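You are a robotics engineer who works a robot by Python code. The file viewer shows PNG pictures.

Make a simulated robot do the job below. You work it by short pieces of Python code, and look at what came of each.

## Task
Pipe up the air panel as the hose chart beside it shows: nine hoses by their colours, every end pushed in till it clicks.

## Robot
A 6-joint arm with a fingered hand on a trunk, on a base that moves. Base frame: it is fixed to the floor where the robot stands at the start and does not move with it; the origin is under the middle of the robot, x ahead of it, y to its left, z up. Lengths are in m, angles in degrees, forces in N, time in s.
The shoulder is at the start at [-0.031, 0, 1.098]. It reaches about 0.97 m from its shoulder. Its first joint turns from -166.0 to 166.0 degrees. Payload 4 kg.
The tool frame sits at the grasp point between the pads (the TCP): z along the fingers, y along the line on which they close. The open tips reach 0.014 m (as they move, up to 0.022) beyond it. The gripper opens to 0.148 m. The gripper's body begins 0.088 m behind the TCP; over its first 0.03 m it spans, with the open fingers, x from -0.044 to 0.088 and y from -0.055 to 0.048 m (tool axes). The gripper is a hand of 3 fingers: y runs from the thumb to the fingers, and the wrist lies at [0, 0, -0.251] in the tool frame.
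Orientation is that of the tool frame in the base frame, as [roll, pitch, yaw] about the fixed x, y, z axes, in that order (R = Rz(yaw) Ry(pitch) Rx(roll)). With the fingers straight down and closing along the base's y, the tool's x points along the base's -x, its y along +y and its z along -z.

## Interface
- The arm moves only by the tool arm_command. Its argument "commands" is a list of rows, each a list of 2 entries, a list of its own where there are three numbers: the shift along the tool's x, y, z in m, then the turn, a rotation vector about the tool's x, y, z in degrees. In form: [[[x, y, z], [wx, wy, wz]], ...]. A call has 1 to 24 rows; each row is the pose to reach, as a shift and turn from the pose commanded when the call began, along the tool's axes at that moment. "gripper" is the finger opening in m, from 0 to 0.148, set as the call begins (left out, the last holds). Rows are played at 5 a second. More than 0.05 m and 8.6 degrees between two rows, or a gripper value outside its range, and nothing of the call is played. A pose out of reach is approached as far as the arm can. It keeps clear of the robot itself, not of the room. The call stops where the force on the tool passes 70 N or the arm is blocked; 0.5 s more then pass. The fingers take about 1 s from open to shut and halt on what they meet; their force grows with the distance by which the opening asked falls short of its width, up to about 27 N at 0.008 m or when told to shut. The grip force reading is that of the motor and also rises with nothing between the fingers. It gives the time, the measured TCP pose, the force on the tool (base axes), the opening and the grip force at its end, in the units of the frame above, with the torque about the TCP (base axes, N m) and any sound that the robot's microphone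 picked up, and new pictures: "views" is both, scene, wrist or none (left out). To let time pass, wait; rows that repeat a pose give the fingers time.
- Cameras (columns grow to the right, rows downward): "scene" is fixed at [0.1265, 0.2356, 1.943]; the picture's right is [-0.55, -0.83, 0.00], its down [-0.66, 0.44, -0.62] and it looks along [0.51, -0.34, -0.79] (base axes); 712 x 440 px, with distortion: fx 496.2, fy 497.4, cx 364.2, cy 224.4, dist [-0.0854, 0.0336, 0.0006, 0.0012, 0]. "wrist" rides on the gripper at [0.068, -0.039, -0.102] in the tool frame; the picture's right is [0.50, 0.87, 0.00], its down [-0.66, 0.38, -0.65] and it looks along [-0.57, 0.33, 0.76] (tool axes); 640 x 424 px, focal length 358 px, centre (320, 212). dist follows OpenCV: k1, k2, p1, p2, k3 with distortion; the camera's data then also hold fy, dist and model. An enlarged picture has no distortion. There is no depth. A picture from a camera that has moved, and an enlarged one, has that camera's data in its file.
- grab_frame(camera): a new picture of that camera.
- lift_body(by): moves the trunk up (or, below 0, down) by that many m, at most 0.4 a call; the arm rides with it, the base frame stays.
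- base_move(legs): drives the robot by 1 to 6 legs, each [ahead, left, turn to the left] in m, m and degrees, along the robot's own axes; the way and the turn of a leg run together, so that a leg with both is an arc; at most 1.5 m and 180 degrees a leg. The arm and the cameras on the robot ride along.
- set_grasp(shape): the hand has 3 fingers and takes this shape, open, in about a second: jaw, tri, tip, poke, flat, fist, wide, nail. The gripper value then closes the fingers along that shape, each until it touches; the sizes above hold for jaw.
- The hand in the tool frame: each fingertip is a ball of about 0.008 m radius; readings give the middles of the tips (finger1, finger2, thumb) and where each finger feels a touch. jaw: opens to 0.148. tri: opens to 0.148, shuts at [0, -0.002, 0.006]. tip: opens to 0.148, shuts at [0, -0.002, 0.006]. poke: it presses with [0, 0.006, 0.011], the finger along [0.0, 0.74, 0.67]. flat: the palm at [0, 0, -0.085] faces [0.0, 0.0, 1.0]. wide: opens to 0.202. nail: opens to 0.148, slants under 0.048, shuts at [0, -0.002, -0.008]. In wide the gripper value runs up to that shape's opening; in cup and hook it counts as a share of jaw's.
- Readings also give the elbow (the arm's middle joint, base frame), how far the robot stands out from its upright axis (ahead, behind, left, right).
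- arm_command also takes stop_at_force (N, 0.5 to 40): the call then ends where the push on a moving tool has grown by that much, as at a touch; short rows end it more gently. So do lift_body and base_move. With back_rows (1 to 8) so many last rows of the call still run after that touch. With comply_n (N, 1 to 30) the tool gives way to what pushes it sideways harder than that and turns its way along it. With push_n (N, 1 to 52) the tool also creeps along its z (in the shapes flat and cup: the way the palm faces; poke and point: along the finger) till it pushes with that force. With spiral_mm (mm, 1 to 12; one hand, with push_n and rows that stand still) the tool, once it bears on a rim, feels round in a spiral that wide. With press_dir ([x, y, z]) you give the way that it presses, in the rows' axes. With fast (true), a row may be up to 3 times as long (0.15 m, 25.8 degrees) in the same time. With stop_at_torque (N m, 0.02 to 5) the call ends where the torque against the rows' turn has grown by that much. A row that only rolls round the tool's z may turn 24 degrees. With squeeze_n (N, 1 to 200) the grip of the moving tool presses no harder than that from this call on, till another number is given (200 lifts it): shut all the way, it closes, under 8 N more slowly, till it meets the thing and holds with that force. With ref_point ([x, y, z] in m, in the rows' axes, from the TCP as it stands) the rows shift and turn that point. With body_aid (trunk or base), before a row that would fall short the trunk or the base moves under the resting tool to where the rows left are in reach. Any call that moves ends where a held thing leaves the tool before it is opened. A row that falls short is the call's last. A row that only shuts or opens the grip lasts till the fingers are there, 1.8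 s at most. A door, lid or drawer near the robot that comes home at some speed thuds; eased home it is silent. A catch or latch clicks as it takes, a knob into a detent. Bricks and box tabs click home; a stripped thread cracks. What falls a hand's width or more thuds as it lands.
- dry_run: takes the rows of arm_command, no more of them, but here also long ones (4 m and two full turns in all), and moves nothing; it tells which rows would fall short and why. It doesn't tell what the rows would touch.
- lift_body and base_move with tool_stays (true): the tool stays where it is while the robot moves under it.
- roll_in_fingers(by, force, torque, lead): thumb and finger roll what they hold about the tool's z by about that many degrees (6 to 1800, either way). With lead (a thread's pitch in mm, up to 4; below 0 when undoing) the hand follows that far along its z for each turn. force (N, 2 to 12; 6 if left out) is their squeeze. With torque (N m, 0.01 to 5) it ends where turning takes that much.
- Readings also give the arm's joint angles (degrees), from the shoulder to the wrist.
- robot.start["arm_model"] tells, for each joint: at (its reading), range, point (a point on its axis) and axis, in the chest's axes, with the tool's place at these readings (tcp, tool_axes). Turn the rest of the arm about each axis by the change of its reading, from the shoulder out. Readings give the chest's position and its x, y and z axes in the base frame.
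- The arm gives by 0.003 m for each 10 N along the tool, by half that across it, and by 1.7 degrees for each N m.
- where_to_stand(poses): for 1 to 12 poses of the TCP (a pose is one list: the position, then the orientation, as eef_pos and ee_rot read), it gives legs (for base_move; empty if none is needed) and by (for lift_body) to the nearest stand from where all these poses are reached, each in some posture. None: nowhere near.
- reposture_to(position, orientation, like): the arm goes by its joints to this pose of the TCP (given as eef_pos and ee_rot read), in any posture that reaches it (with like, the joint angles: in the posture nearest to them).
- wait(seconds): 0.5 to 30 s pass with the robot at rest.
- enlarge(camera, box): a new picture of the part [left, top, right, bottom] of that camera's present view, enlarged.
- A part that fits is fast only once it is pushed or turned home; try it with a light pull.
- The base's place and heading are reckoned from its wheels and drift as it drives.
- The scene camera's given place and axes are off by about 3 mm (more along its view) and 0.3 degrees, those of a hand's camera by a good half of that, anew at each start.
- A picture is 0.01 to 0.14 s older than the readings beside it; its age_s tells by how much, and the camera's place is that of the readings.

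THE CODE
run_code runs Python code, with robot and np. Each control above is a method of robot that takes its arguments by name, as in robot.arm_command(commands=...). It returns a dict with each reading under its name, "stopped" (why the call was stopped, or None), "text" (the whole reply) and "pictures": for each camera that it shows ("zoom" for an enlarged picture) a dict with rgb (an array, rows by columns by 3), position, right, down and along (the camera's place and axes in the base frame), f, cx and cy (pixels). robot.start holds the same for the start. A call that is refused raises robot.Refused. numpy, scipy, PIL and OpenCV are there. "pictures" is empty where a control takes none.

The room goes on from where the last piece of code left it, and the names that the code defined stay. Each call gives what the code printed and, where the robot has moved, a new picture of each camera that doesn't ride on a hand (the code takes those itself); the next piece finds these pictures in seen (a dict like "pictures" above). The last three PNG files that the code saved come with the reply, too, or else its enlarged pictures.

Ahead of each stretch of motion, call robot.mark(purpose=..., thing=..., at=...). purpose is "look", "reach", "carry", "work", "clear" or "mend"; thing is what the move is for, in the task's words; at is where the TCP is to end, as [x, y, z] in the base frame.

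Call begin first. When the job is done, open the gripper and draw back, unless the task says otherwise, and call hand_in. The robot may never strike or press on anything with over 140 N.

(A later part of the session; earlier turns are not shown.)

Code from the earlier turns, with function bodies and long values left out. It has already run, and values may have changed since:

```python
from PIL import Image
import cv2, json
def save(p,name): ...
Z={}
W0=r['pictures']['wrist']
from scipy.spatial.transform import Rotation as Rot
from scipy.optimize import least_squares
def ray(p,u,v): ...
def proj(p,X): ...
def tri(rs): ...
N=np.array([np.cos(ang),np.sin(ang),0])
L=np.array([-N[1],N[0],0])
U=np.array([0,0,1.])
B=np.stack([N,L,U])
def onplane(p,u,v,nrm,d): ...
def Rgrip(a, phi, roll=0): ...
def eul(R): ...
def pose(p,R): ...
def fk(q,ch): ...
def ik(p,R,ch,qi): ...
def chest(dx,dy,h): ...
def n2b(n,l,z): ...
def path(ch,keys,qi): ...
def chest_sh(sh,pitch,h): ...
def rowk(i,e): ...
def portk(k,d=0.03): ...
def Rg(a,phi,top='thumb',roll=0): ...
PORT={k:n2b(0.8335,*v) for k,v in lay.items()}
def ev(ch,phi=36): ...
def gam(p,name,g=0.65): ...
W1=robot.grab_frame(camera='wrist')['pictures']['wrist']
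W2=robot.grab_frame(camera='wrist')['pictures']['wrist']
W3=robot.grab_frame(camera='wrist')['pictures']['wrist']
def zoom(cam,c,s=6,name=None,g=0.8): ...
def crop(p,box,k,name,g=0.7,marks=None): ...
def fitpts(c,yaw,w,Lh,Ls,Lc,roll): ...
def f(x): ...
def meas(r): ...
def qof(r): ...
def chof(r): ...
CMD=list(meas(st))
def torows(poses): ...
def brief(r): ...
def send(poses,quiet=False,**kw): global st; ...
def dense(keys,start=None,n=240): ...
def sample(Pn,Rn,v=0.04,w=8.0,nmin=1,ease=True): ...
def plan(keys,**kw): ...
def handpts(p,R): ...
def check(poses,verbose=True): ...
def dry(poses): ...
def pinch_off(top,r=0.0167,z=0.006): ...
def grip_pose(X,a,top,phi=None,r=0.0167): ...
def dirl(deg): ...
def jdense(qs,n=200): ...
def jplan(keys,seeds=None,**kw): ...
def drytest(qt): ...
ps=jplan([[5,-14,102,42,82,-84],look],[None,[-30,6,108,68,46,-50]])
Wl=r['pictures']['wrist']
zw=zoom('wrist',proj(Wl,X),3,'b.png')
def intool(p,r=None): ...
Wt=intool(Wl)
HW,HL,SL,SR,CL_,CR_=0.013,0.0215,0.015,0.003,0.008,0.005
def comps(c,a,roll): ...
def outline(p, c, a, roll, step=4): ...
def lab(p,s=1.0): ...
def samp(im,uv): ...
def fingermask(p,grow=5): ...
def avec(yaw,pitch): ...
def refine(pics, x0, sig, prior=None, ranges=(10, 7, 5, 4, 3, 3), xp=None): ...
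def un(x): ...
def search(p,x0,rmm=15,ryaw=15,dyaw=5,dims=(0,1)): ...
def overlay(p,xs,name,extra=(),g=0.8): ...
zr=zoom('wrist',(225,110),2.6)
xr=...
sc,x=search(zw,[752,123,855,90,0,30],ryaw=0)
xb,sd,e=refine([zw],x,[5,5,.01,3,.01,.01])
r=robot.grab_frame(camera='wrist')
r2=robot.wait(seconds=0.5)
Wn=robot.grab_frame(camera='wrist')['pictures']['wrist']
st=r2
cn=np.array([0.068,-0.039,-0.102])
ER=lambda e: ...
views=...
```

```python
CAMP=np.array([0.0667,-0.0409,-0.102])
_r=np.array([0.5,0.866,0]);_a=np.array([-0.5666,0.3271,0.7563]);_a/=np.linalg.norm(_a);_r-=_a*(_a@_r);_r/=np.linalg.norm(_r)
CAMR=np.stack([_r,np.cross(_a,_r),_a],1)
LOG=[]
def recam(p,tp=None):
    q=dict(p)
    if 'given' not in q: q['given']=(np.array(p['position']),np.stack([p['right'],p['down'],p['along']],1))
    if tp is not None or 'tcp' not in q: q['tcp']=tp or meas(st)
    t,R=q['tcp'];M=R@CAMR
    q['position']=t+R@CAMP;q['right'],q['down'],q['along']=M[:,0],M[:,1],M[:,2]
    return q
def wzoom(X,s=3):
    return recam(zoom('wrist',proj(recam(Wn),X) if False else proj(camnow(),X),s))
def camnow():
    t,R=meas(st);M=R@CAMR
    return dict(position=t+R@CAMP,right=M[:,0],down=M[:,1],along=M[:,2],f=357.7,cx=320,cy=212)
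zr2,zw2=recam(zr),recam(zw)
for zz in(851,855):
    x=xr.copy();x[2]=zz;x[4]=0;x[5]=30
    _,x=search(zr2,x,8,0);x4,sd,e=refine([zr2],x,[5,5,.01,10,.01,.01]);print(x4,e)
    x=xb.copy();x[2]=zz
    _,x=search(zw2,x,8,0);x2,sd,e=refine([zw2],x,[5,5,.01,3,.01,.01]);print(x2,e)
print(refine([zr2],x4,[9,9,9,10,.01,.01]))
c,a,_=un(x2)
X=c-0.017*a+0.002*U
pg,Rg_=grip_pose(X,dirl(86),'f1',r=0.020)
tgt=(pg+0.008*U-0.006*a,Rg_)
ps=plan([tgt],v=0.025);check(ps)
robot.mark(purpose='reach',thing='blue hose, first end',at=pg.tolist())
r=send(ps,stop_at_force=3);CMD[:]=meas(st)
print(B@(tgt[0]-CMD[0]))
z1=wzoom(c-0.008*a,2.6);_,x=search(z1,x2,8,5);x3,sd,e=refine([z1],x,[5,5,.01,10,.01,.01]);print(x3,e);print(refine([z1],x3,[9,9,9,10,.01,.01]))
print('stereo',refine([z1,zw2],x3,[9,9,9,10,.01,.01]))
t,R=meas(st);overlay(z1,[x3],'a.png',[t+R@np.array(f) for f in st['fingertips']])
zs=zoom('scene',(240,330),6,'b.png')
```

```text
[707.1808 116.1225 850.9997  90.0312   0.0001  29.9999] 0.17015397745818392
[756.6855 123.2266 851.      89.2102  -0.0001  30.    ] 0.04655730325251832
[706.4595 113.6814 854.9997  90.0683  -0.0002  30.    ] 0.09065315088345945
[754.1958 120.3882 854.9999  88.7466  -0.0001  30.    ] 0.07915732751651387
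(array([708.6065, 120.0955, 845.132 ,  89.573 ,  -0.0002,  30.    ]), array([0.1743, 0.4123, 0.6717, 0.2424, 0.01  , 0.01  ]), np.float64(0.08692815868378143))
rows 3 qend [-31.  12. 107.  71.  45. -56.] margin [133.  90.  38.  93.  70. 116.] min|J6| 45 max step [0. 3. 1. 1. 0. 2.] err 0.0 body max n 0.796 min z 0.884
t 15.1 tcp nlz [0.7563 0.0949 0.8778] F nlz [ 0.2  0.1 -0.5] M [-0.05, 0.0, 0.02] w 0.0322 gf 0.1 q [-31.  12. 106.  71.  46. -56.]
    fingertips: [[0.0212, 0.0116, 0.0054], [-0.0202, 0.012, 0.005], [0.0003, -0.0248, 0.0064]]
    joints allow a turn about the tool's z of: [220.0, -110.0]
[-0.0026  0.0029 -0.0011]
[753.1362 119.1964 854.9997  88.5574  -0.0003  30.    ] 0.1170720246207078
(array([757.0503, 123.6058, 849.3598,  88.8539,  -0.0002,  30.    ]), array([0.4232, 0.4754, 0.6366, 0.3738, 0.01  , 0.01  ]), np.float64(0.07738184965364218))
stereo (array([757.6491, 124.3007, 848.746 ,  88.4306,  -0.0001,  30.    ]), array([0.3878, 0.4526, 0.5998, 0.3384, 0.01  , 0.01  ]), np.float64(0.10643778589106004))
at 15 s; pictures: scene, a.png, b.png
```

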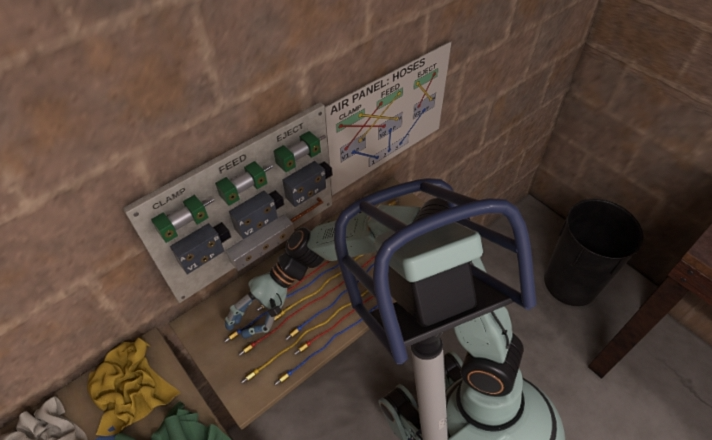

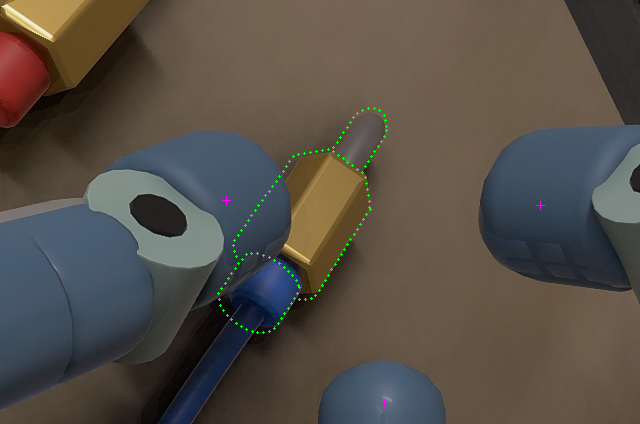

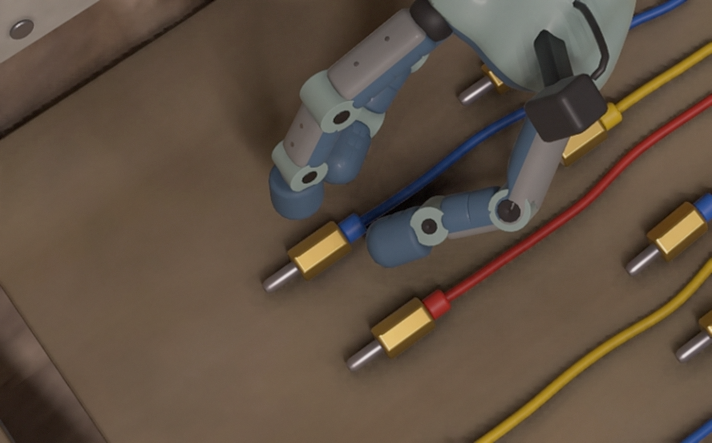

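```python
CMD[:]=[tgt[0]+np.array([0.0031,-0.0024,0.0025]),tgt[1]]
def err(): 
    t,R=meas(st);return 'meas-cmd mm %s deg %s'%(np.round(B@(t-CMD[0])*1000,1),np.round(np.degrees(B@Rot.from_matrix(R@CMD[1].T).as_rotvec()),2))
print(err())
xf=np.array([757.0,123.5,849.5,88.6,0,30]);c,a,_=un(xf)
X=c-0.019*a+0.0015*U
pg,Rg_=grip_pose(X,dirl(87),'f1',r=0.0205)
ps=plan([(pg+0.004*U,Rg_)],v=0.005,ease=False)+[(pg+(0.004-0.001*i)*U,Rg_) for i in range(1,10)]
r=send(ps,stop_at_force=2.5,gripper=0.025);print(err())
t,R=meas(st);tips=[t+R@np.array(f) for f in st['fingertips']];print([B@x for x in tips])
z2=wzoom(c-0.008*a,2.6);print(refine([z2],xf,[9,9,9,10,.01,.01]))
xs=refine([z2,z1,zw2],xf,[9,9,9,10,.01,.01]);print(xs)
overlay(z2,[xs[0]],'a.png',tips)
zs=zoom('scene',(240,330),6,'b.png')
```

```text
meas-cmd mm [-0.2 -0.2 -1.4] deg [0.17 0.15 0.09]
t 18.2 tcp nlz [0.7565 0.1045 0.8604] F nlz [-0.5 -0.3  1.1] M [0.0, 0.03, 0.02] w 0.0247 gf 0.0 q [-31.  14. 106.  72.  45. -58.]
    fingertips: [[0.0183, 0.0094, 0.0063], [-0.0181, 0.0105, 0.006], [-0.0003, -0.0209, 0.006]]
    touch: [-, -, [-0.005, -0.021, 0.0149]]
    joints allow a turn about the tool's z of: [230.0, -110.0]
    stopped in row 13: the force on the tool changed by as much as was asked; the commanded pose now lies on the row's line, as far along as the tool got
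meas-cmd mm [0. 0. 0.] deg [0. 0. 0.]
[array([0.7564, 0.121 , 0.8743]), array([0.7746, 0.103 , 0.8483]), array([0.7385, 0.1047, 0.8482])]
(array([757.9836, 124.6174, 847.9644,  90.4831,   0.0003,  30.    ]), array([0.327 , 0.3237, 0.4403, 0.3548, 0.01  , 0.01  ]), np.float64(0.14255706941449361))
(array([757.9175, 124.6048, 848.1323,  89.4056,   0.0005,  30.    ]), array([0.239 , 0.2625, 0.3397, 0.2594, 0.01  , 0.01  ]), np.float64(0.13970910120147392))
at 18 s; pictures: scene, a.png, b.png
```

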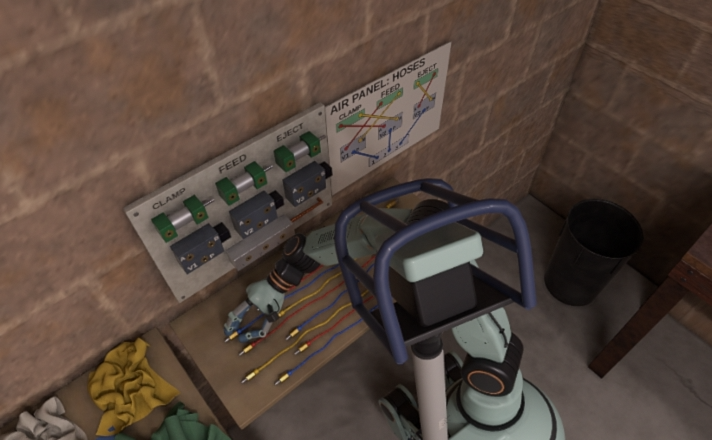

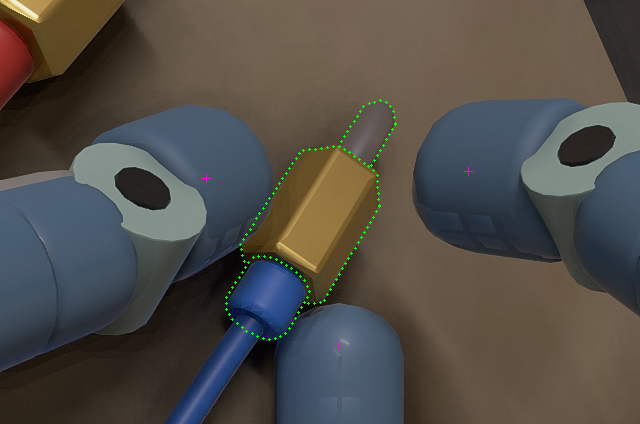

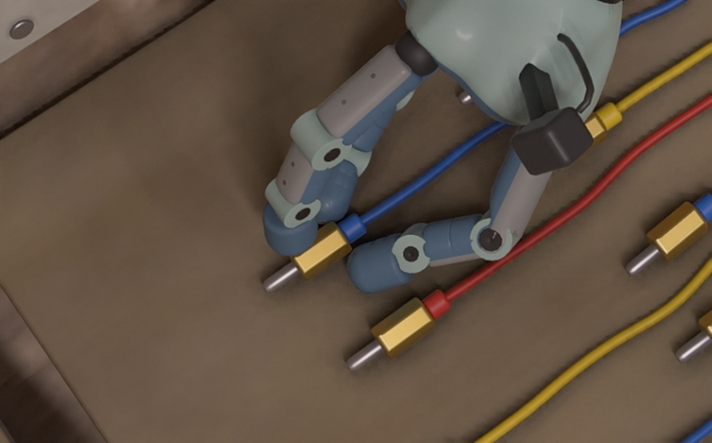

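```python
send([(CMD[0]+0.0015*N+0.002*L,CMD[1])],quiet=True)
robot.mark(purpose='reach',thing='blue hose, first end',at=CMD[0].tolist())
r=send([tuple(CMD)]*2,gripper=0.0);print(err())
t,R=meas(st);tips=[t+R@np.array(f) for f in st['fingertips']];print([B@x for x in tips])
z3=wzoom(c-0.008*a,2.6);xg=refine([z3],xs[0],[9,9,9,10,10,20]);print(xg)
overlay(z3,[xg[0]],'a.png',tips)
zs=zoom('scene',(240,330),6,'b.png')
```

```text
t 19.8 tcp nlz [0.7577 0.1075 0.8601] F nlz [ 0.1  0.9 -0.3] M [-0.03, 0.04, -0.01] w 0.011 gf 6.9 q [-32.  15. 105.  72.  45. -58.]
    mean force: [-0.31, -0.24, 0.67]
    fingertips: [[0.0069, 0.0038, 0.0071], [-0.013, 0.0075, 0.0074], [0.0002, -0.0152, 0.0058]]
    touch: [-, [-0.0127, 0.0007, 0.008], [-0.0064, -0.0122, 0.0083]]
    joints allow a turn about the tool's z of: [230.0, -110.0]
meas-cmd mm [-0.3  1.  -0.3] deg [0. 0. 0.]
[array([0.7581, 0.1177, 0.8629]), array([0.7708, 0.109 , 0.8497]), array([0.7445, 0.109 , 0.8508])]
(array([756.1566, 125.2885, 849.3091,  91.1807,   0.5911,  29.9521]), array([0.5021, 0.5982, 0.6743, 0.7635, 0.7946, 3.5603]), np.float64(0.06129669641720536))
at 20 s; pictures: scene, a.png, b.png
```

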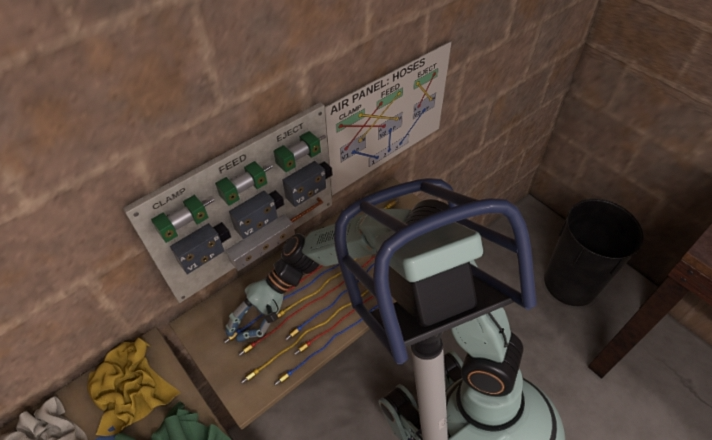

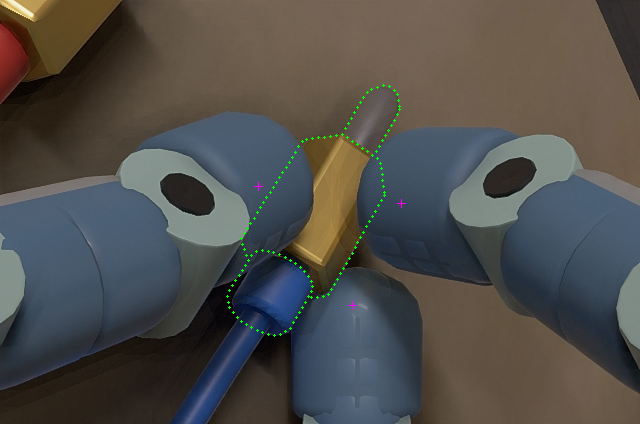

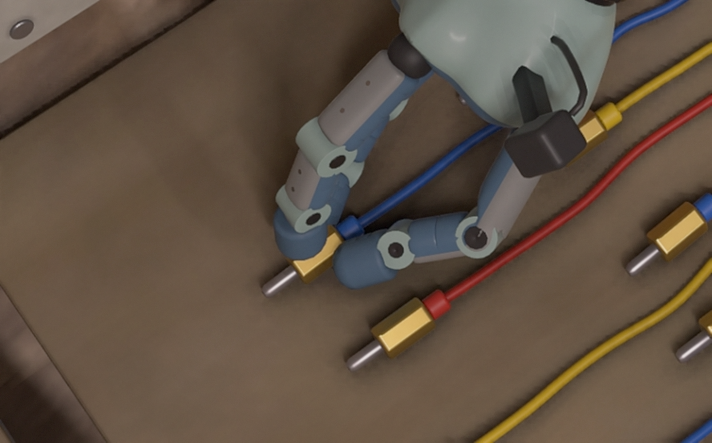

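```python
def toolpose(x,tp):
    c,a,ro=un(x);t,R=tp;return R.T@(c-t),R.T@a
print('on shelf',toolpose(xg[0],meas(st)))
x_before=xg[0].copy();tp0=meas(st)
robot.mark(purpose='carry',thing='blue hose, first end',at=(PORT['M1']-0.02*N).tolist())
r=send([(CMD[0]+z*U,CMD[1]) for z in(0.004,0.012,0.022,0.03)]);print(err())
t,R=meas(st);tips=[t+R@np.array(f) for f in st['fingertips']];print([B@x for x in tips])
x=x_before.copy();x[:3]+=B@(t-tp0[0])*1000
z4=wzoom(un(x)[0]-0.008*a,2.6);xh=refine([z4],x,[3,3,3,10,10,20]);print(xh,toolpose(xh[0],meas(st)))
overlay(z4,[xh[0]],'a.png',tips)
zs=zoom('scene',(235,320),6,'b.png')
```

```text
on shelf (array([ 0.0016, -0.0019,  0.0207]), array([0.5106, 0.2124, 0.8332]))
t 21.0 tcp nlz [0.7584 0.1081 0.8765] F nlz [-0.2 -0.3  0.2] M [0.01, 0.03, -0.01] w 0.0 gf 2.6 q [-32.  14. 104.  70.  46. -55.]
    fingertips: [[0.0036, 0.0019, 0.0066], [-0.0081, 0.005, 0.0078], [0.0007, -0.0112, 0.0074]]
    joints allow a turn about the tool's z of: [220.0, -110.0]
    stopped in row 4: the held thing left the tool; the commanded pose is now the measured one
meas-cmd mm [0. 0. 0.] deg [0. 0. 0.]
[array([0.7587, 0.1159, 0.8763]), array([0.767 , 0.1118, 0.8685]), array([0.7485, 0.1122, 0.8683])]
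(array([757.2136, 125.7163, 865.9369,  90.8322,   1.7036,  29.9973]), array([ 1.7213,  1.7119,  2.1942,  4.9639,  6.1176, 19.6968]), np.float64(0.0026543234965865567)) (array([ 0.0016, -0.0015,  0.0204]), array([0.5235, 0.2255, 0.8216]))
at 21 s; pictures: scene, a.png, b.png
```

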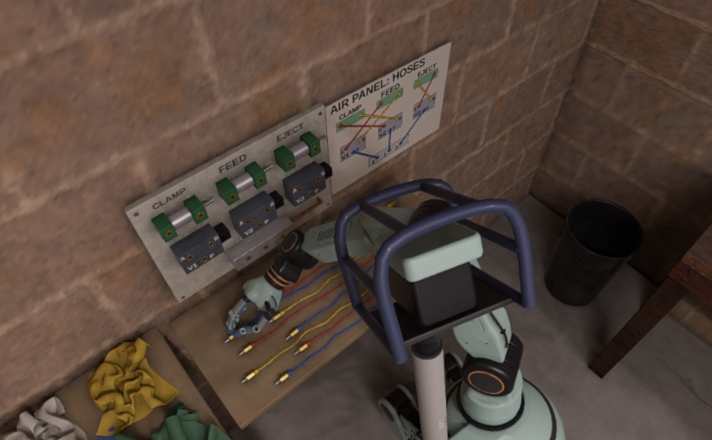

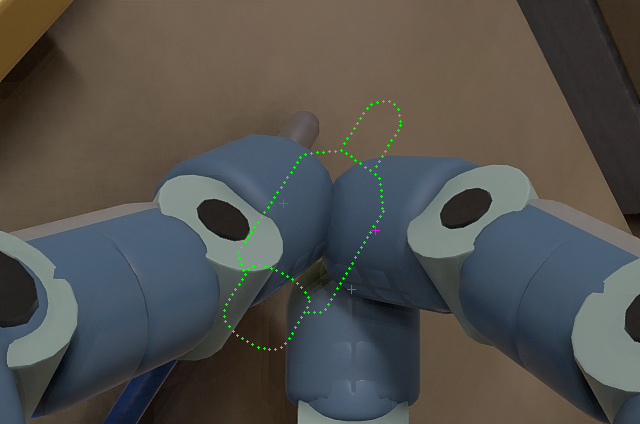

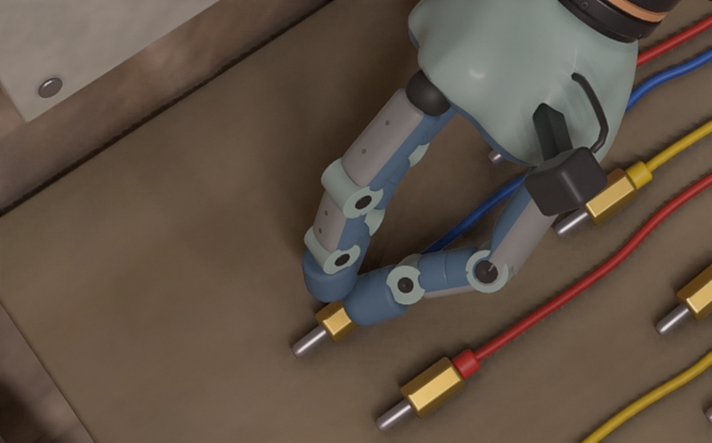

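```python
robot.mark(purpose='mend',thing='blue hose, first end',at=tp0[0].tolist())
r=send([(tp0[0]+0.012*U,tp0[1]),(tp0[0]+0.008*U,tp0[1]),(tp0[0]+0.005*U,tp0[1])],gripper=0.026);print(err())
t,R=meas(st);tips=[t+R@np.array(f) for f in st['fingertips']];print([B@x for x in tips])
z5=wzoom(c-0.008*a,2.6);_,x=search(z5,xs[0],6,10);xg=refine([z5],x,[9,9,9,10,10,20]);print(xg);print(refine([z5],xg[0],[9,9,9,10,.01,20]))
overlay(z5,[xg[0]],'a.png',tips)
z6=wzoom(c-0.008*a,5);gam(z6,'b.png',0.7)
```

```text
t 22.0 tcp nlz [0.7561 0.1061 0.8643] F nlz [ 0.3 -0.3  0. ] M [-0.01, 0.0, 0.01] w 0.0258 gf 0.0 q [-32.  14. 105.  72.  45. -57.]
    fingertips: [[0.0185, 0.0101, 0.0063], [-0.0183, 0.0099, 0.0062], [-0.0004, -0.0211, 0.0057]]
    joints allow a turn about the tool's z of: [230.0, -110.0]
meas-cmd mm [-1.6 -1.4 -0.8] deg [-0.03 -0.12 -0.17]
[array([0.7566, 0.1228, 0.8786]), array([0.7738, 0.1045, 0.8517]), array([0.738 , 0.106 , 0.8521])]
(array([756.9904, 126.853 , 846.9994,  95.4447,   3.9294,  32.8963]), array([0.418 , 0.4954, 0.5608, 0.779 , 1.0022, 2.5713]), np.float64(0.09136467061108161))
(array([757.0333, 126.9003, 846.9294,  95.4327,   3.9294,  32.7101]), array([0.3746, 0.3562, 0.5063, 0.3618, 0.01  , 2.5285]), np.float64(0.08444326550518533))
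at 22 s; pictures: scene, a.png, b.png
```

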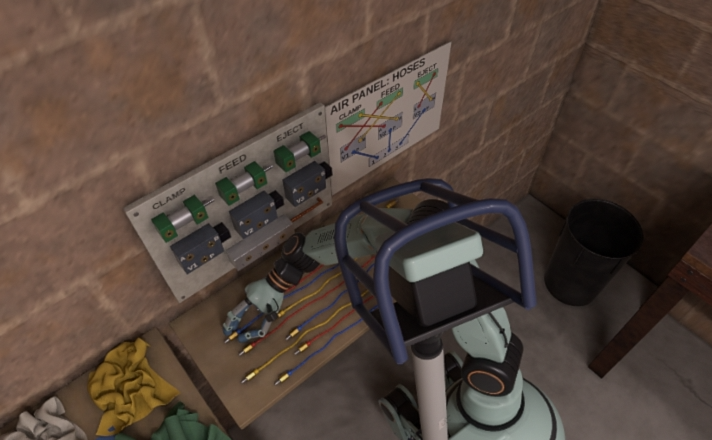

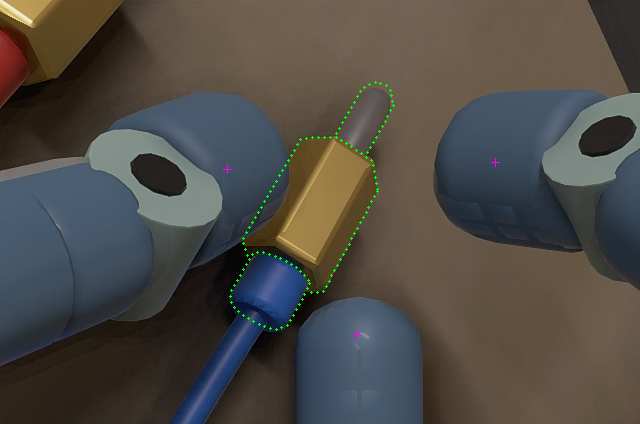

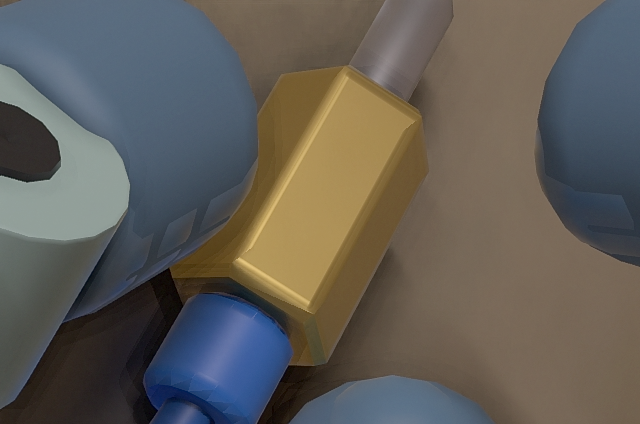

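```python
def after_stop(r):
    pass
base=CMD[0]+0.0015*N+0.003*L;Rr=CMD[1]
robot.mark(purpose='mend',thing='blue hose, first end',at=(base-0.006*U).tolist())
r=send([(base-0.001*i*U,Rr) for i in range(2,12)],stop_at_force=4,gripper=0.023)
t,R=meas(st);print([B@(t+R@np.array(f)) for f in st['fingertips']])
r=send([tuple(CMD)]*3,gripper=0.009);print(err())
t,R=meas(st);tips=[t+R@np.array(f) for f in st['fingertips']];print([B@x for x in tips])
z3=wzoom(c-0.008*a,2.6);xg=refine([z3],[757,126.9,847,92,0,30],[9,9,9,10,10,20]);print(xg)
overlay(z3,[xg[0]],'a.png',tips)
```

```text
t 24.1 tcp nlz [0.7591 0.1102 0.8599] F nlz [ 0.1 -0.8  0.4] M [0.0, 0.01, -0.01] w 0.0222 gf 0.0 q [-32.  15. 105.  72.  45. -58.]
    fingertips: [[0.0176, 0.0087, 0.0062], [-0.0154, 0.0095, 0.0052], [-0.0005, -0.0186, 0.0058]]
    touch: [-, -, [-0.004, -0.021, 0.0157]]
    joints allow a turn about the tool's z of: [230.0, -110.0]
    stopped in row 8: the force on the tool changed by as much as was asked; the commanded pose now lies on the row's line, as far along as the tool got
[array([0.7587, 0.126 , 0.873 ]), array([0.7749, 0.109 , 0.8498]), array([0.7432, 0.1106, 0.8486])]
t 25.2 tcp nlz [0.759  0.1103 0.8596] F nlz [ 0.3 -0.5  0. ] M [-0.02, 0.01, -0.07] w 0.0126 gf 7.2 q [-32.  15. 105.  72.  45. -58.]
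    mean force: [0.15, 0.06, 0.08]
    fingertips: [[0.0039, 0.0016, 0.0016], [-0.0083, 0.0086, 0.0056], [0.0, -0.0125, 0.0044]]
    touch: [-, [-0.008, 0.0033, 0.0082], [-0.003, -0.0073, 0.0057]]
    joints allow a turn about the tool's z of: [230.0, -110.0]
meas-cmd mm [-0.1  0.1 -0.3] deg [0. 0. 0.]
[array([0.7586, 0.1139, 0.8622]), array([0.7707, 0.1128, 0.8541]), array([0.7482, 0.1112, 0.852 ])]
(array([760.2559, 129.4275, 842.7257,  94.816 ,  -4.5803,  31.7355]), array([0.5643, 0.6956, 0.7557, 1.3927, 1.5584, 6.2567]), np.float64(0.08167913419580146))
at 25 s; pictures: scene, a.png
```

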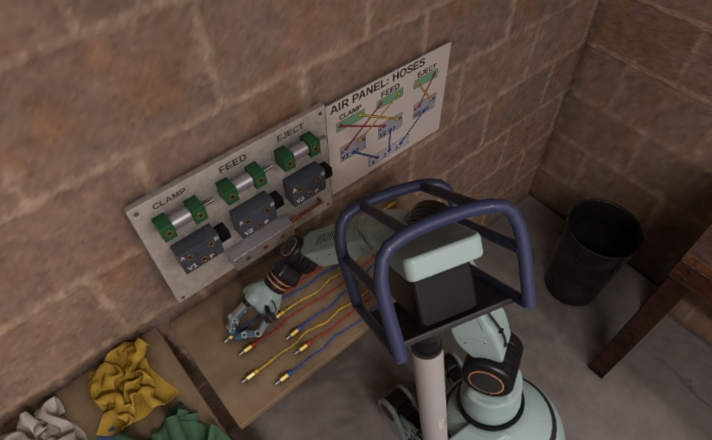

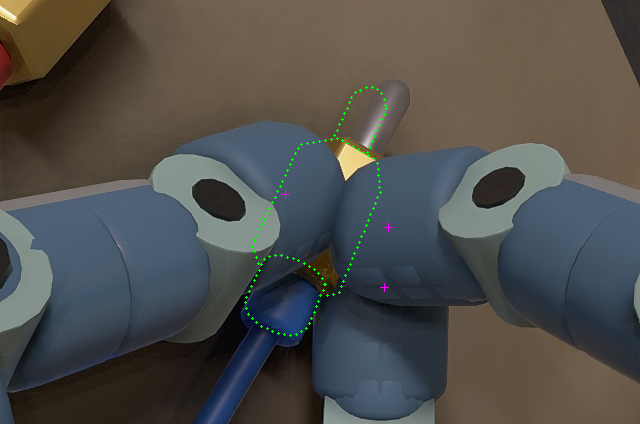

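```python
zs=zoom('scene',(240,330),6);crop(zs,(220,170,440,340),4,'a.png')
crop(z3,(200,60,480,380),3,'b.png')
tp2=meas(st)
for x0 in ([758,127,847,90,0,30],[758,127,851,90,0,30]):
    sc,x=search(z3,x0,6,10,2.5);print(sc,refine([z3],x,[3,3,.01,10,.01,.01]))
print(np.round(proj(z3,un([758,127,847,90,0,30])[0])))
```

```text
5.122065 (array([759.5079, 128.3742, 846.9999,  92.86  ,  -0.    ,  30.    ]), array([0.1538, 0.1193, 0.01  , 0.4612, 0.01  , 0.01  ]), np.float64(0.08445815320948599))
4.718176 (array([756.458 , 124.7381, 851.    ,  92.5102,   0.0001,  30.    ]), array([0.1506, 0.1123, 0.01  , 0.3796, 0.01  , 0.01  ]), np.float64(0.07321620771580752))
[347. 163.]
at 25 s; pictures: a.png, b.png
```

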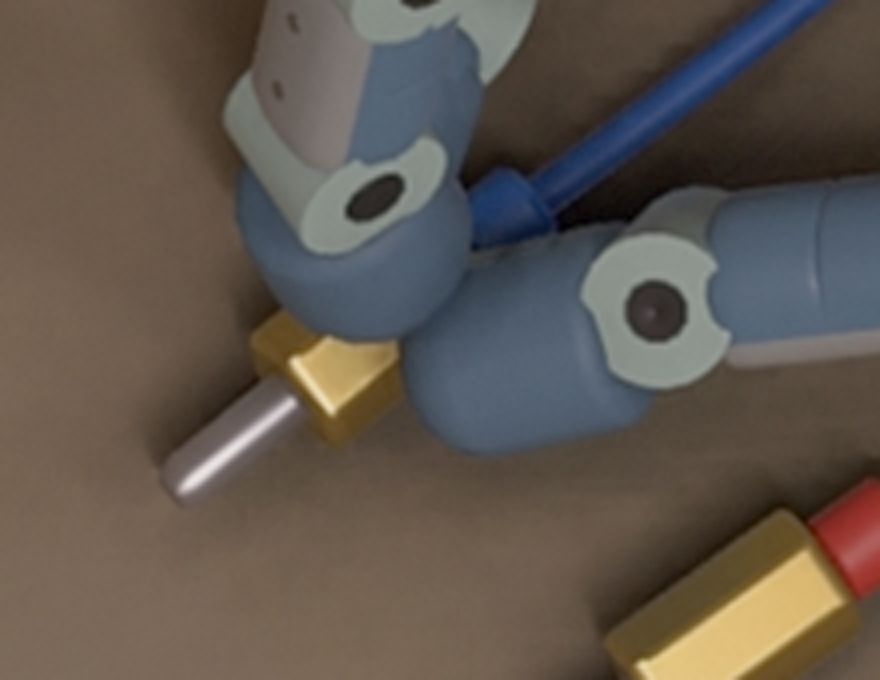

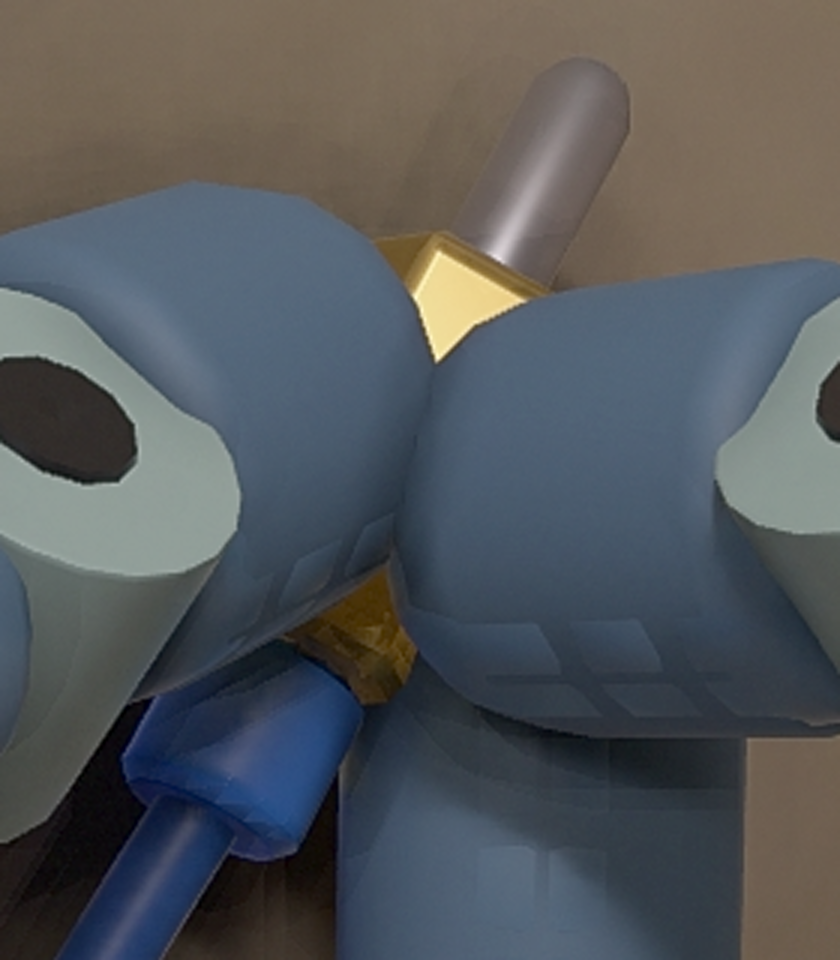

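```python
def tipsw():
    t,R=meas(st);return [t+R@np.array(f) for f in st['fingertips']]
def showtips(): print('tips nlz mm',[np.round(B@x*1000,1).tolist() for x in tipsw()])
robot.mark(purpose='mend',thing='blue hose, first end',at=(CMD[0]-0.002*U).tolist())
p0,Rr=CMD[0].copy(),CMD[1].copy()
r=send([(p0,Rr),(p0-0.001*U,Rr),(p0-0.002*U,Rr),(p0-0.002*U,Rr)],gripper=0.023);showtips();print(err())
z5=wzoom(c-0.008*a,2.6);_,x=search(z5,[759,128,847,92,0,30],6,10,2.5);xg=refine([z5],x,[9,9,.01,10,.01,20]);print(xg)
overlay(z5,[xg[0]],'a.png',tipsw())
```

```text
t 26.8 tcp nlz [0.7588 0.1105 0.8597] F nlz [-1.1  0.5  3.6] M [0.04, 0.03, -0.01] w 0.0224 gf 0.0 q [-32.  15. 105.  73.  45. -58.]
    fingertips: [[0.0154, 0.0093, 0.0061], [-0.016, 0.0103, 0.0055], [0.0004, -0.0173, 0.0055]]
    touch: [-, [-0.0229, 0.0091, 0.0111], [-0.0051, -0.0197, 0.0142]]
    joints allow a turn about the tool's z of: [230.0, -110.0]
tips nlz mm [[760.0, 125.3, 871.6], [775.7, 109.5, 849.4], [743.6, 111.5, 849.8]]
meas-cmd mm [-0.3  0.3  1.8] deg [ 0.17 -0.03  0.05]
(array([759.6194, 127.6881, 847.0002,  94.3285,   0.0002,  37.1526]), array([0.1177, 0.0849, 0.01  , 0.3516, 0.01  , 2.0873]), np.float64(0.10621116685220791))
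at 27 s; pictures: scene, a.png
```

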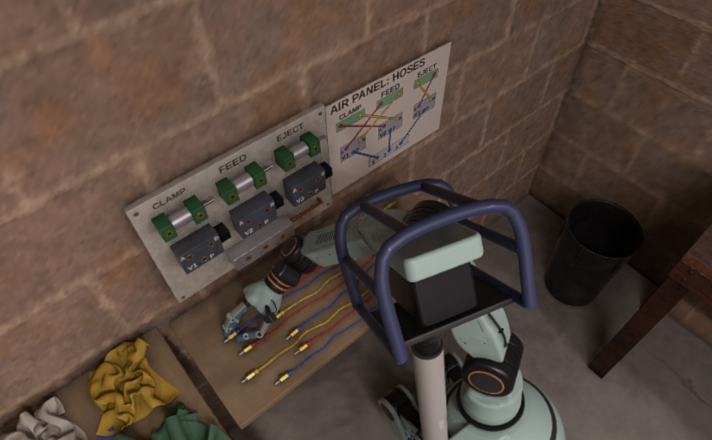

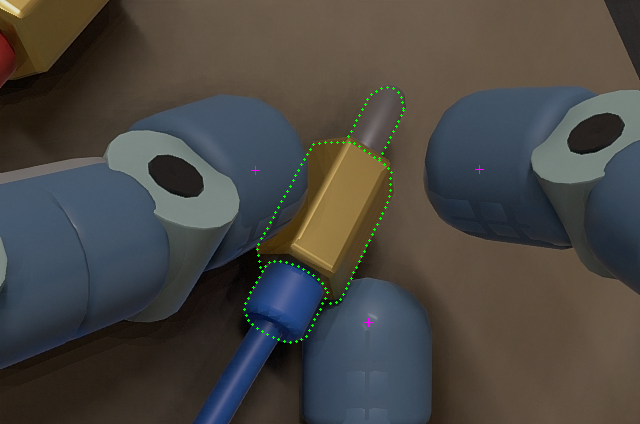

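```python
r=send([tuple(CMD)]*4,gripper=0.011,squeeze_n=5);showtips();print(err())
z3=wzoom(c-0.008*a,2.6);xh=refine([z3],xg[0],[3,3,3,10,10,20]);print(xh)
overlay(z3,[xh[0]],'a.png',tipsw())
```

```text
t 28.0 tcp nlz [0.7591 0.1114 0.8586] F nlz [-0.1  0.1  2.4] M [-0.01, 0.03, 0.02] w 0.0142 gf 3.2 q [-32.  15. 105.  72.  45. -58.]
    mean force: [-0.66, -0.2, 2.26]
    fingertips: [[0.0076, 0.0051, 0.0038], [-0.0101, 0.0083, 0.0048], [-0.0003, -0.0135, 0.0053]]
    touch: [-, [-0.0106, 0.0023, 0.0059], [-0.0042, -0.0096, 0.007]]
    joints allow a turn about the tool's z of: [230.0, -110.0]
tips nlz mm [[760.2, 119.5, 864.2], [771.4, 112.3, 852.1], [747.6, 112.6, 849.9]]
meas-cmd mm [0.  1.2 0.7] deg [-0.  -0.   0.1]
(array([759.3043, 128.3817, 848.3739,  92.1824,   1.4151,  37.4526]), array([0.4307, 0.4514, 0.5552, 0.6801, 0.7977, 4.4846]), np.float64(0.08856560509981776))
at 28 s; pictures: scene, a.png
```

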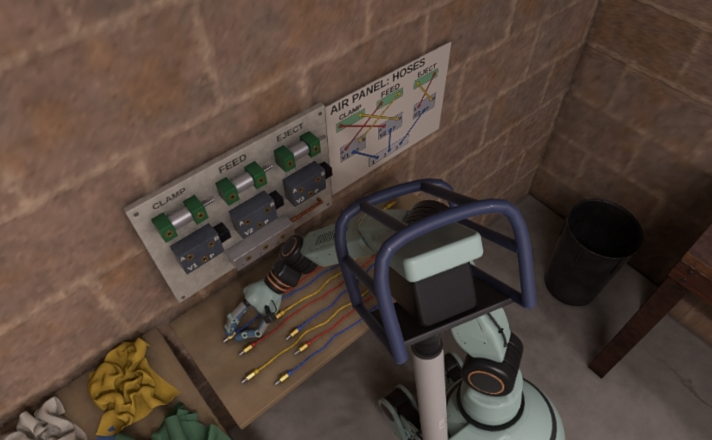

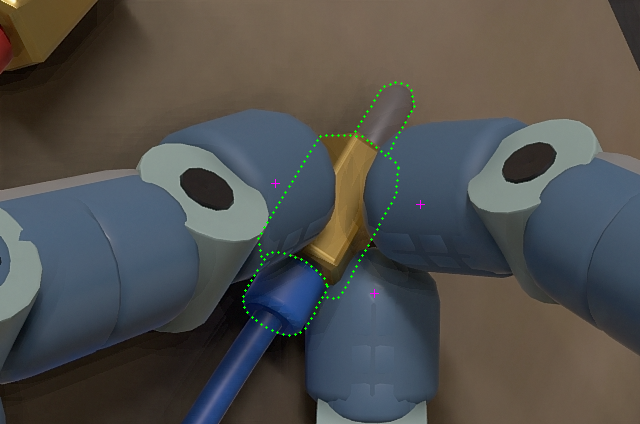

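```python
x_before=xh[0].copy();tp0=meas(st);print(toolpose(x_before,tp0))
robot.mark(purpose='carry',thing='blue hose, first end',at=(PORT['M1']-0.02*N).tolist())
r=send([(CMD[0]+z*U,CMD[1]) for z in(0.003,0.008,0.016,0.024,0.032)]);print(err());showtips()
x=x_before.copy();x[:3]+=B@(meas(st)[0]-tp0[0])*1000
z4=wzoom(un(x)[0]-0.008*a,2.6);xh=refine([z4],x,[3,3,3,10,10,20]);print(xh,toolpose(xh[0],meas(st)))
overlay(z4,[xh[0]],'a.png',tipsw())
zs=zoom('scene',(235,320),6,'b.png')
```

```text
(array([ 0.0009, -0.0003,  0.0198]), array([0.5299, 0.202 , 0.8237]))
t 29.3 tcp nlz [0.7589 0.1117 0.8731] F nlz [0.4 0.3 0.1] M [0.0, 0.0, -0.02] w 0.0091 gf 0.1 q [-32.  14. 104.  71.  45. -55.]
    fingertips: [[0.0103, 0.0058, 0.0058], [-0.0112, 0.006, 0.0062], [0.0, -0.013, 0.0059]]
    joints allow a turn about the tool's z of: [220.0, -110.0]
    stopped in row 5: the held thing left the tool; the commanded pose is now the measured one
meas-cmd mm [0. 0. 0.] deg [0. 0. 0.]
tips nlz mm [[759.3, 123.0, 879.9], [769.7, 112.7, 864.1], [747.7, 113.7, 864.5]]
(array([758.8779, 128.3389, 862.5919,  93.0613,   1.1061,  37.0808]), array([ 2.2159,  1.5575,  2.4685,  4.86  ,  5.9928, 19.6826]), np.float64(0.01751369951748518)) (array([ 0.0006, -0.0006,  0.0197]), array([0.5354, 0.185 , 0.8241]))
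at 29 s; pictures: scene, a.png, b.png
```

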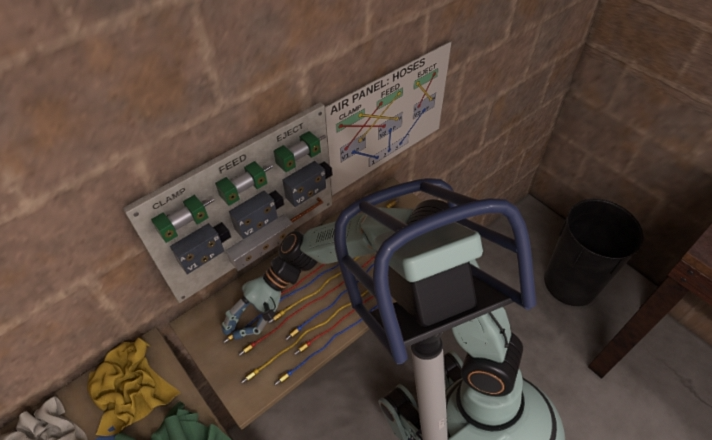

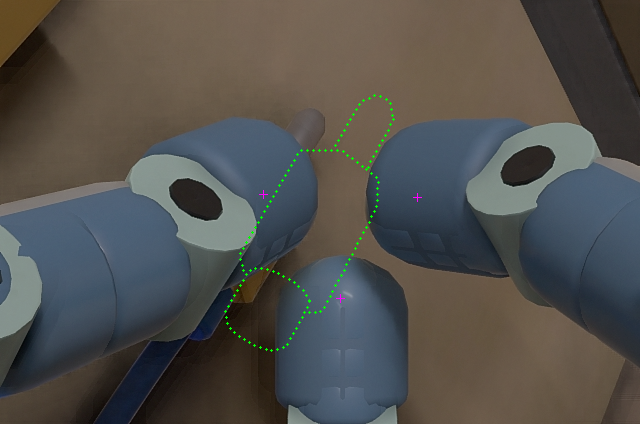

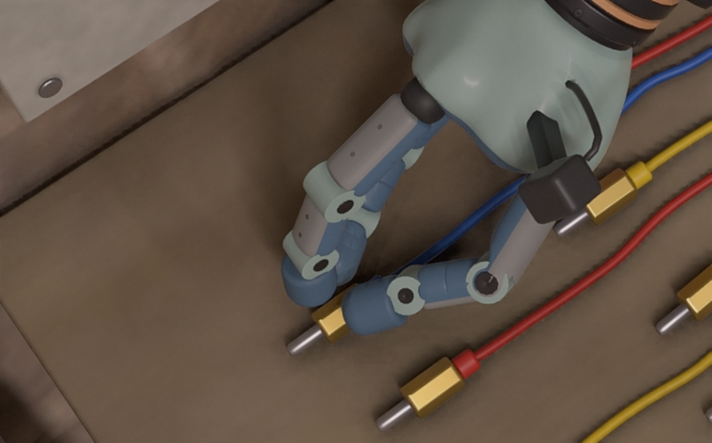

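```python
robot.mark(purpose='mend',thing='blue hose, first end',at=(CMD[0]+0.04*U-0.01*N).tolist())
r=send(plan([(CMD[0]+0.04*U-0.01*N,CMD[1])],v=0.025),squeeze_n=200)
r=robot.set_grasp(shape='nail');st=r;brief(r)
r=send([tuple(CMD)],gripper=0.03,views='wrist');showtips()
Wk=recam(r['pictures']['wrist']);gam(Wk,'w.png',0.8)
zk=recam(zoom('wrist',(325,205),2.5,'a.png'))
zs=zoom('scene',(245,310),6,'b.png')
```

```text
t 30.4 tcp nlz [0.7474 0.1112 0.9125] F nlz [ 0.2  0.2 -0.1] M [-0.02, -0.04, 0.01] w 0.0091 gf 0.1 q [-33.  10. 104.  66.  46. -48.]
    fingertips: [[0.0103, 0.0058, 0.0058], [-0.0112, 0.006, 0.0062], [-0.0003, -0.0145, 0.0065]]
    joints allow a turn about the tool's z of: [220.0, -120.0]
t 31.3 tcp nlz [0.7476 0.1112 0.9122] F nlz [0.  0.  0.4] M [0.01, 0.0, -0.01] w 0.1406 gf 0.0 q [-33.  10. 104.  66.  46. -48.]
    fingertips: [[0.068, 0.0386, 0.0074], [-0.0649, 0.0373, 0.0094], [-0.0003, -0.078, 0.0079]]
t 33.9 tcp nlz [0.7476 0.1113 0.9122] F nlz [-0.1  0.3  0.3] M [0.03, -0.02, -0.02] w 0.0305 gf 0.0 q [-33.  10. 104.  66.  46. -48.]
    mean force: [-0.06, 0.11, -0.05]
    fingertips: [[0.0185, 0.0111, -0.0092], [-0.0186, 0.0109, -0.0077], [-0.0001, -0.0241, -0.0082]]
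    joints allow a turn about the tool's z of: [220.0, -120.0]
tips nlz mm [[748.3, 115.2, 935.3], [765.7, 98.1, 907.3], [726.1, 98.9, 906.5]]
at 34 s; pictures: scene, w.png, a.png, b.png
```

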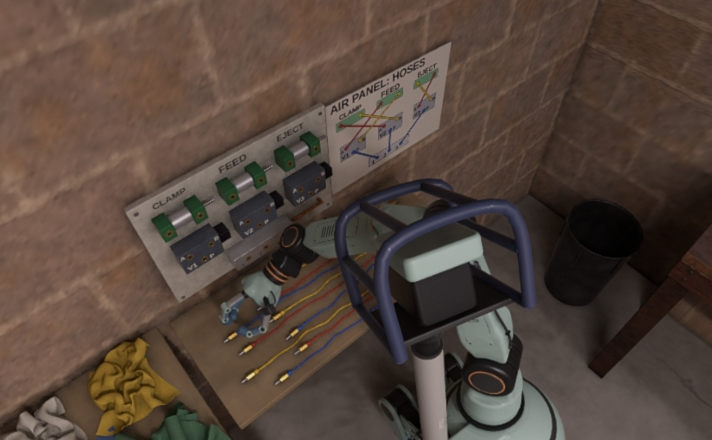

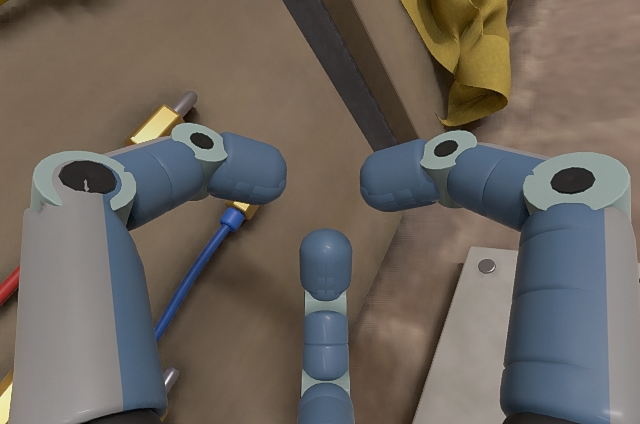

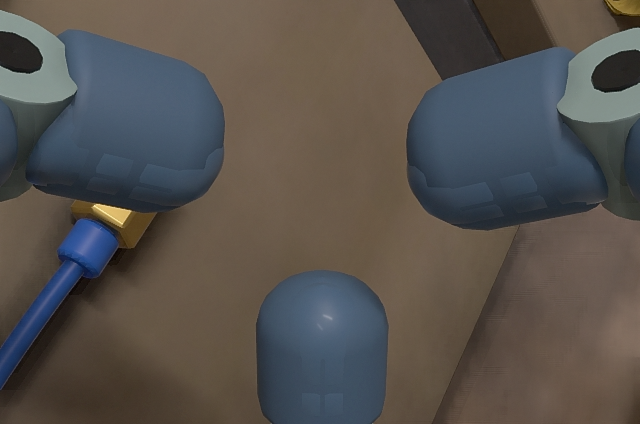

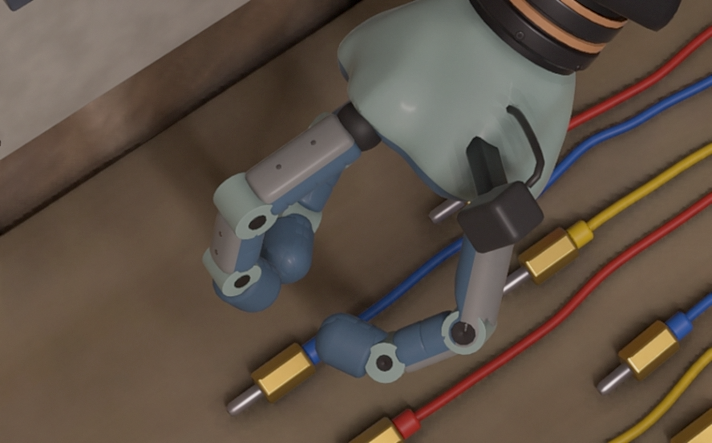

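```python
cam0=dict(position=CAMP,right=CAMR[:,0],down=CAMR[:,1],along=CAMR[:,2],f=357.7,cx=320,cy=212)
n1=np.array([0.5,-0.866,0]);rad1=np.array([0.866,0.5,0])
for nm,th,f1 in [('jaw32',[(132,181),(238,156)],[(520,188),(432,140)]),('nail30',[(88,177),(201,141)],[(573,180),(446,148)])]:
    for hw in(0.007,0.009):
        a_=[onplane(cam0,*uv,np.array([1.,0,0]),hw) for uv in th];b_=[onplane(cam0,*uv,n1,hw) for uv in f1]
        print(nm,hw,[(round(-p[1]*1000,1),round(p[2]*1000,1)) for p in a_],[(round(p@rad1*1000,1),round(p[2]*1000,1)) for p in b_])
print([proj(cam0,f) for f in st['fingertips']])
```

```text
jaw32 0.007 [(np.float64(53.3), np.float64(-39.2)), (np.float64(33.7), np.float64(-13.4))] [(np.float64(51.4), np.float64(-40.4)), (np.float64(39.4), np.float64(-9.2))]
jaw32 0.009 [(np.float64(52.9), np.float64(-41.3)), (np.float64(34.0), np.float64(-16.4))] [(np.float64(50.9), np.float64(-42.4)), (np.float64(39.3), np.float64(-12.2))]
nail30 0.007 [(np.float64(60.5), np.float64(-42.8)), (np.float64(44.5), np.float64(-14.3))] [(np.float64(60.2), np.float64(-43.6)), (np.float64(41.8), np.float64(-15.8))]
nail30 0.009 [(np.float64(59.9), np.float64(-44.8)), (np.float64(44.4), np.float64(-17.2))] [(np.float64(59.5), np.float64(-45.5)), (np.float64(41.7), np.float64(-18.5))]
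[array([385.403 , 182.3864]), array([325.7956, 248.0406]), array([261.0071, 176.7492])]
at 34 s; pictures: none, as the robot has not moved
```

```python
ze=recam(zoom('wrist',(370,75),2.6));gam(ze,'a.png',0.55)
zs=zoom('scene',(185,365),4);gam(zs,'b.png',0.55)
Wl2=recam(Wl,(np.array([0.7303,0.1735,0.9112]),ER([142.3,-46.6,137.7])))
for nm,p,uvs in [('Wk',Wk,[(284,0),(372,150)]),('Wk',Wk,[(318,0),(398,140)]),('Wl',Wl2,[(321,0),(392,120)]),('Wl',Wl2,[(353,0),(416,120)])]:
    for z in (0.84,0.80,0.75): print(nm,z,[B@onplane(p,*uv,U,z) for uv in uvs])
```

```text
Wk 0.84 [array([0.7105, 0.2232, 0.84  ]), array([0.827 , 0.2202, 0.84  ])]
Wk 0.8 [array([0.7193, 0.2669, 0.8   ]), array([0.865 , 0.2632, 0.8   ])]
Wk 0.75 [array([0.7302, 0.3216, 0.75  ]), array([0.9126, 0.317 , 0.75  ])]
Wk 0.84 [array([0.7251, 0.2495, 0.84  ]), array([0.8479, 0.2529, 0.84  ])]
Wk 0.8 [array([0.7375, 0.2999, 0.8   ]), array([0.8913, 0.3042, 0.8   ])]
Wk 0.75 [array([0.753 , 0.3628, 0.75  ]), array([0.9454, 0.3682, 0.75  ])]
Wl 0.84 [array([0.7326, 0.2209, 0.84  ]), array([0.8366, 0.2218, 0.84  ])]
Wl 0.8 [array([0.7483, 0.2708, 0.8   ]), array([0.8786, 0.2719, 0.8   ])]
Wl 0.75 [array([0.7679, 0.3331, 0.75  ]), array([0.9311, 0.3345, 0.75  ])]
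Wl 0.84 [array([0.7509, 0.25  , 0.84  ]), array([0.8644, 0.2498, 0.84  ])]
Wl 0.8 [array([0.7713, 0.3072, 0.8   ]), array([0.9134, 0.307 , 0.8   ])]
Wl 0.75 [array([0.7966, 0.3788, 0.75  ]), array([0.9747, 0.3786, 0.75  ])]
at 34 s; pictures: a.png, b.png
```

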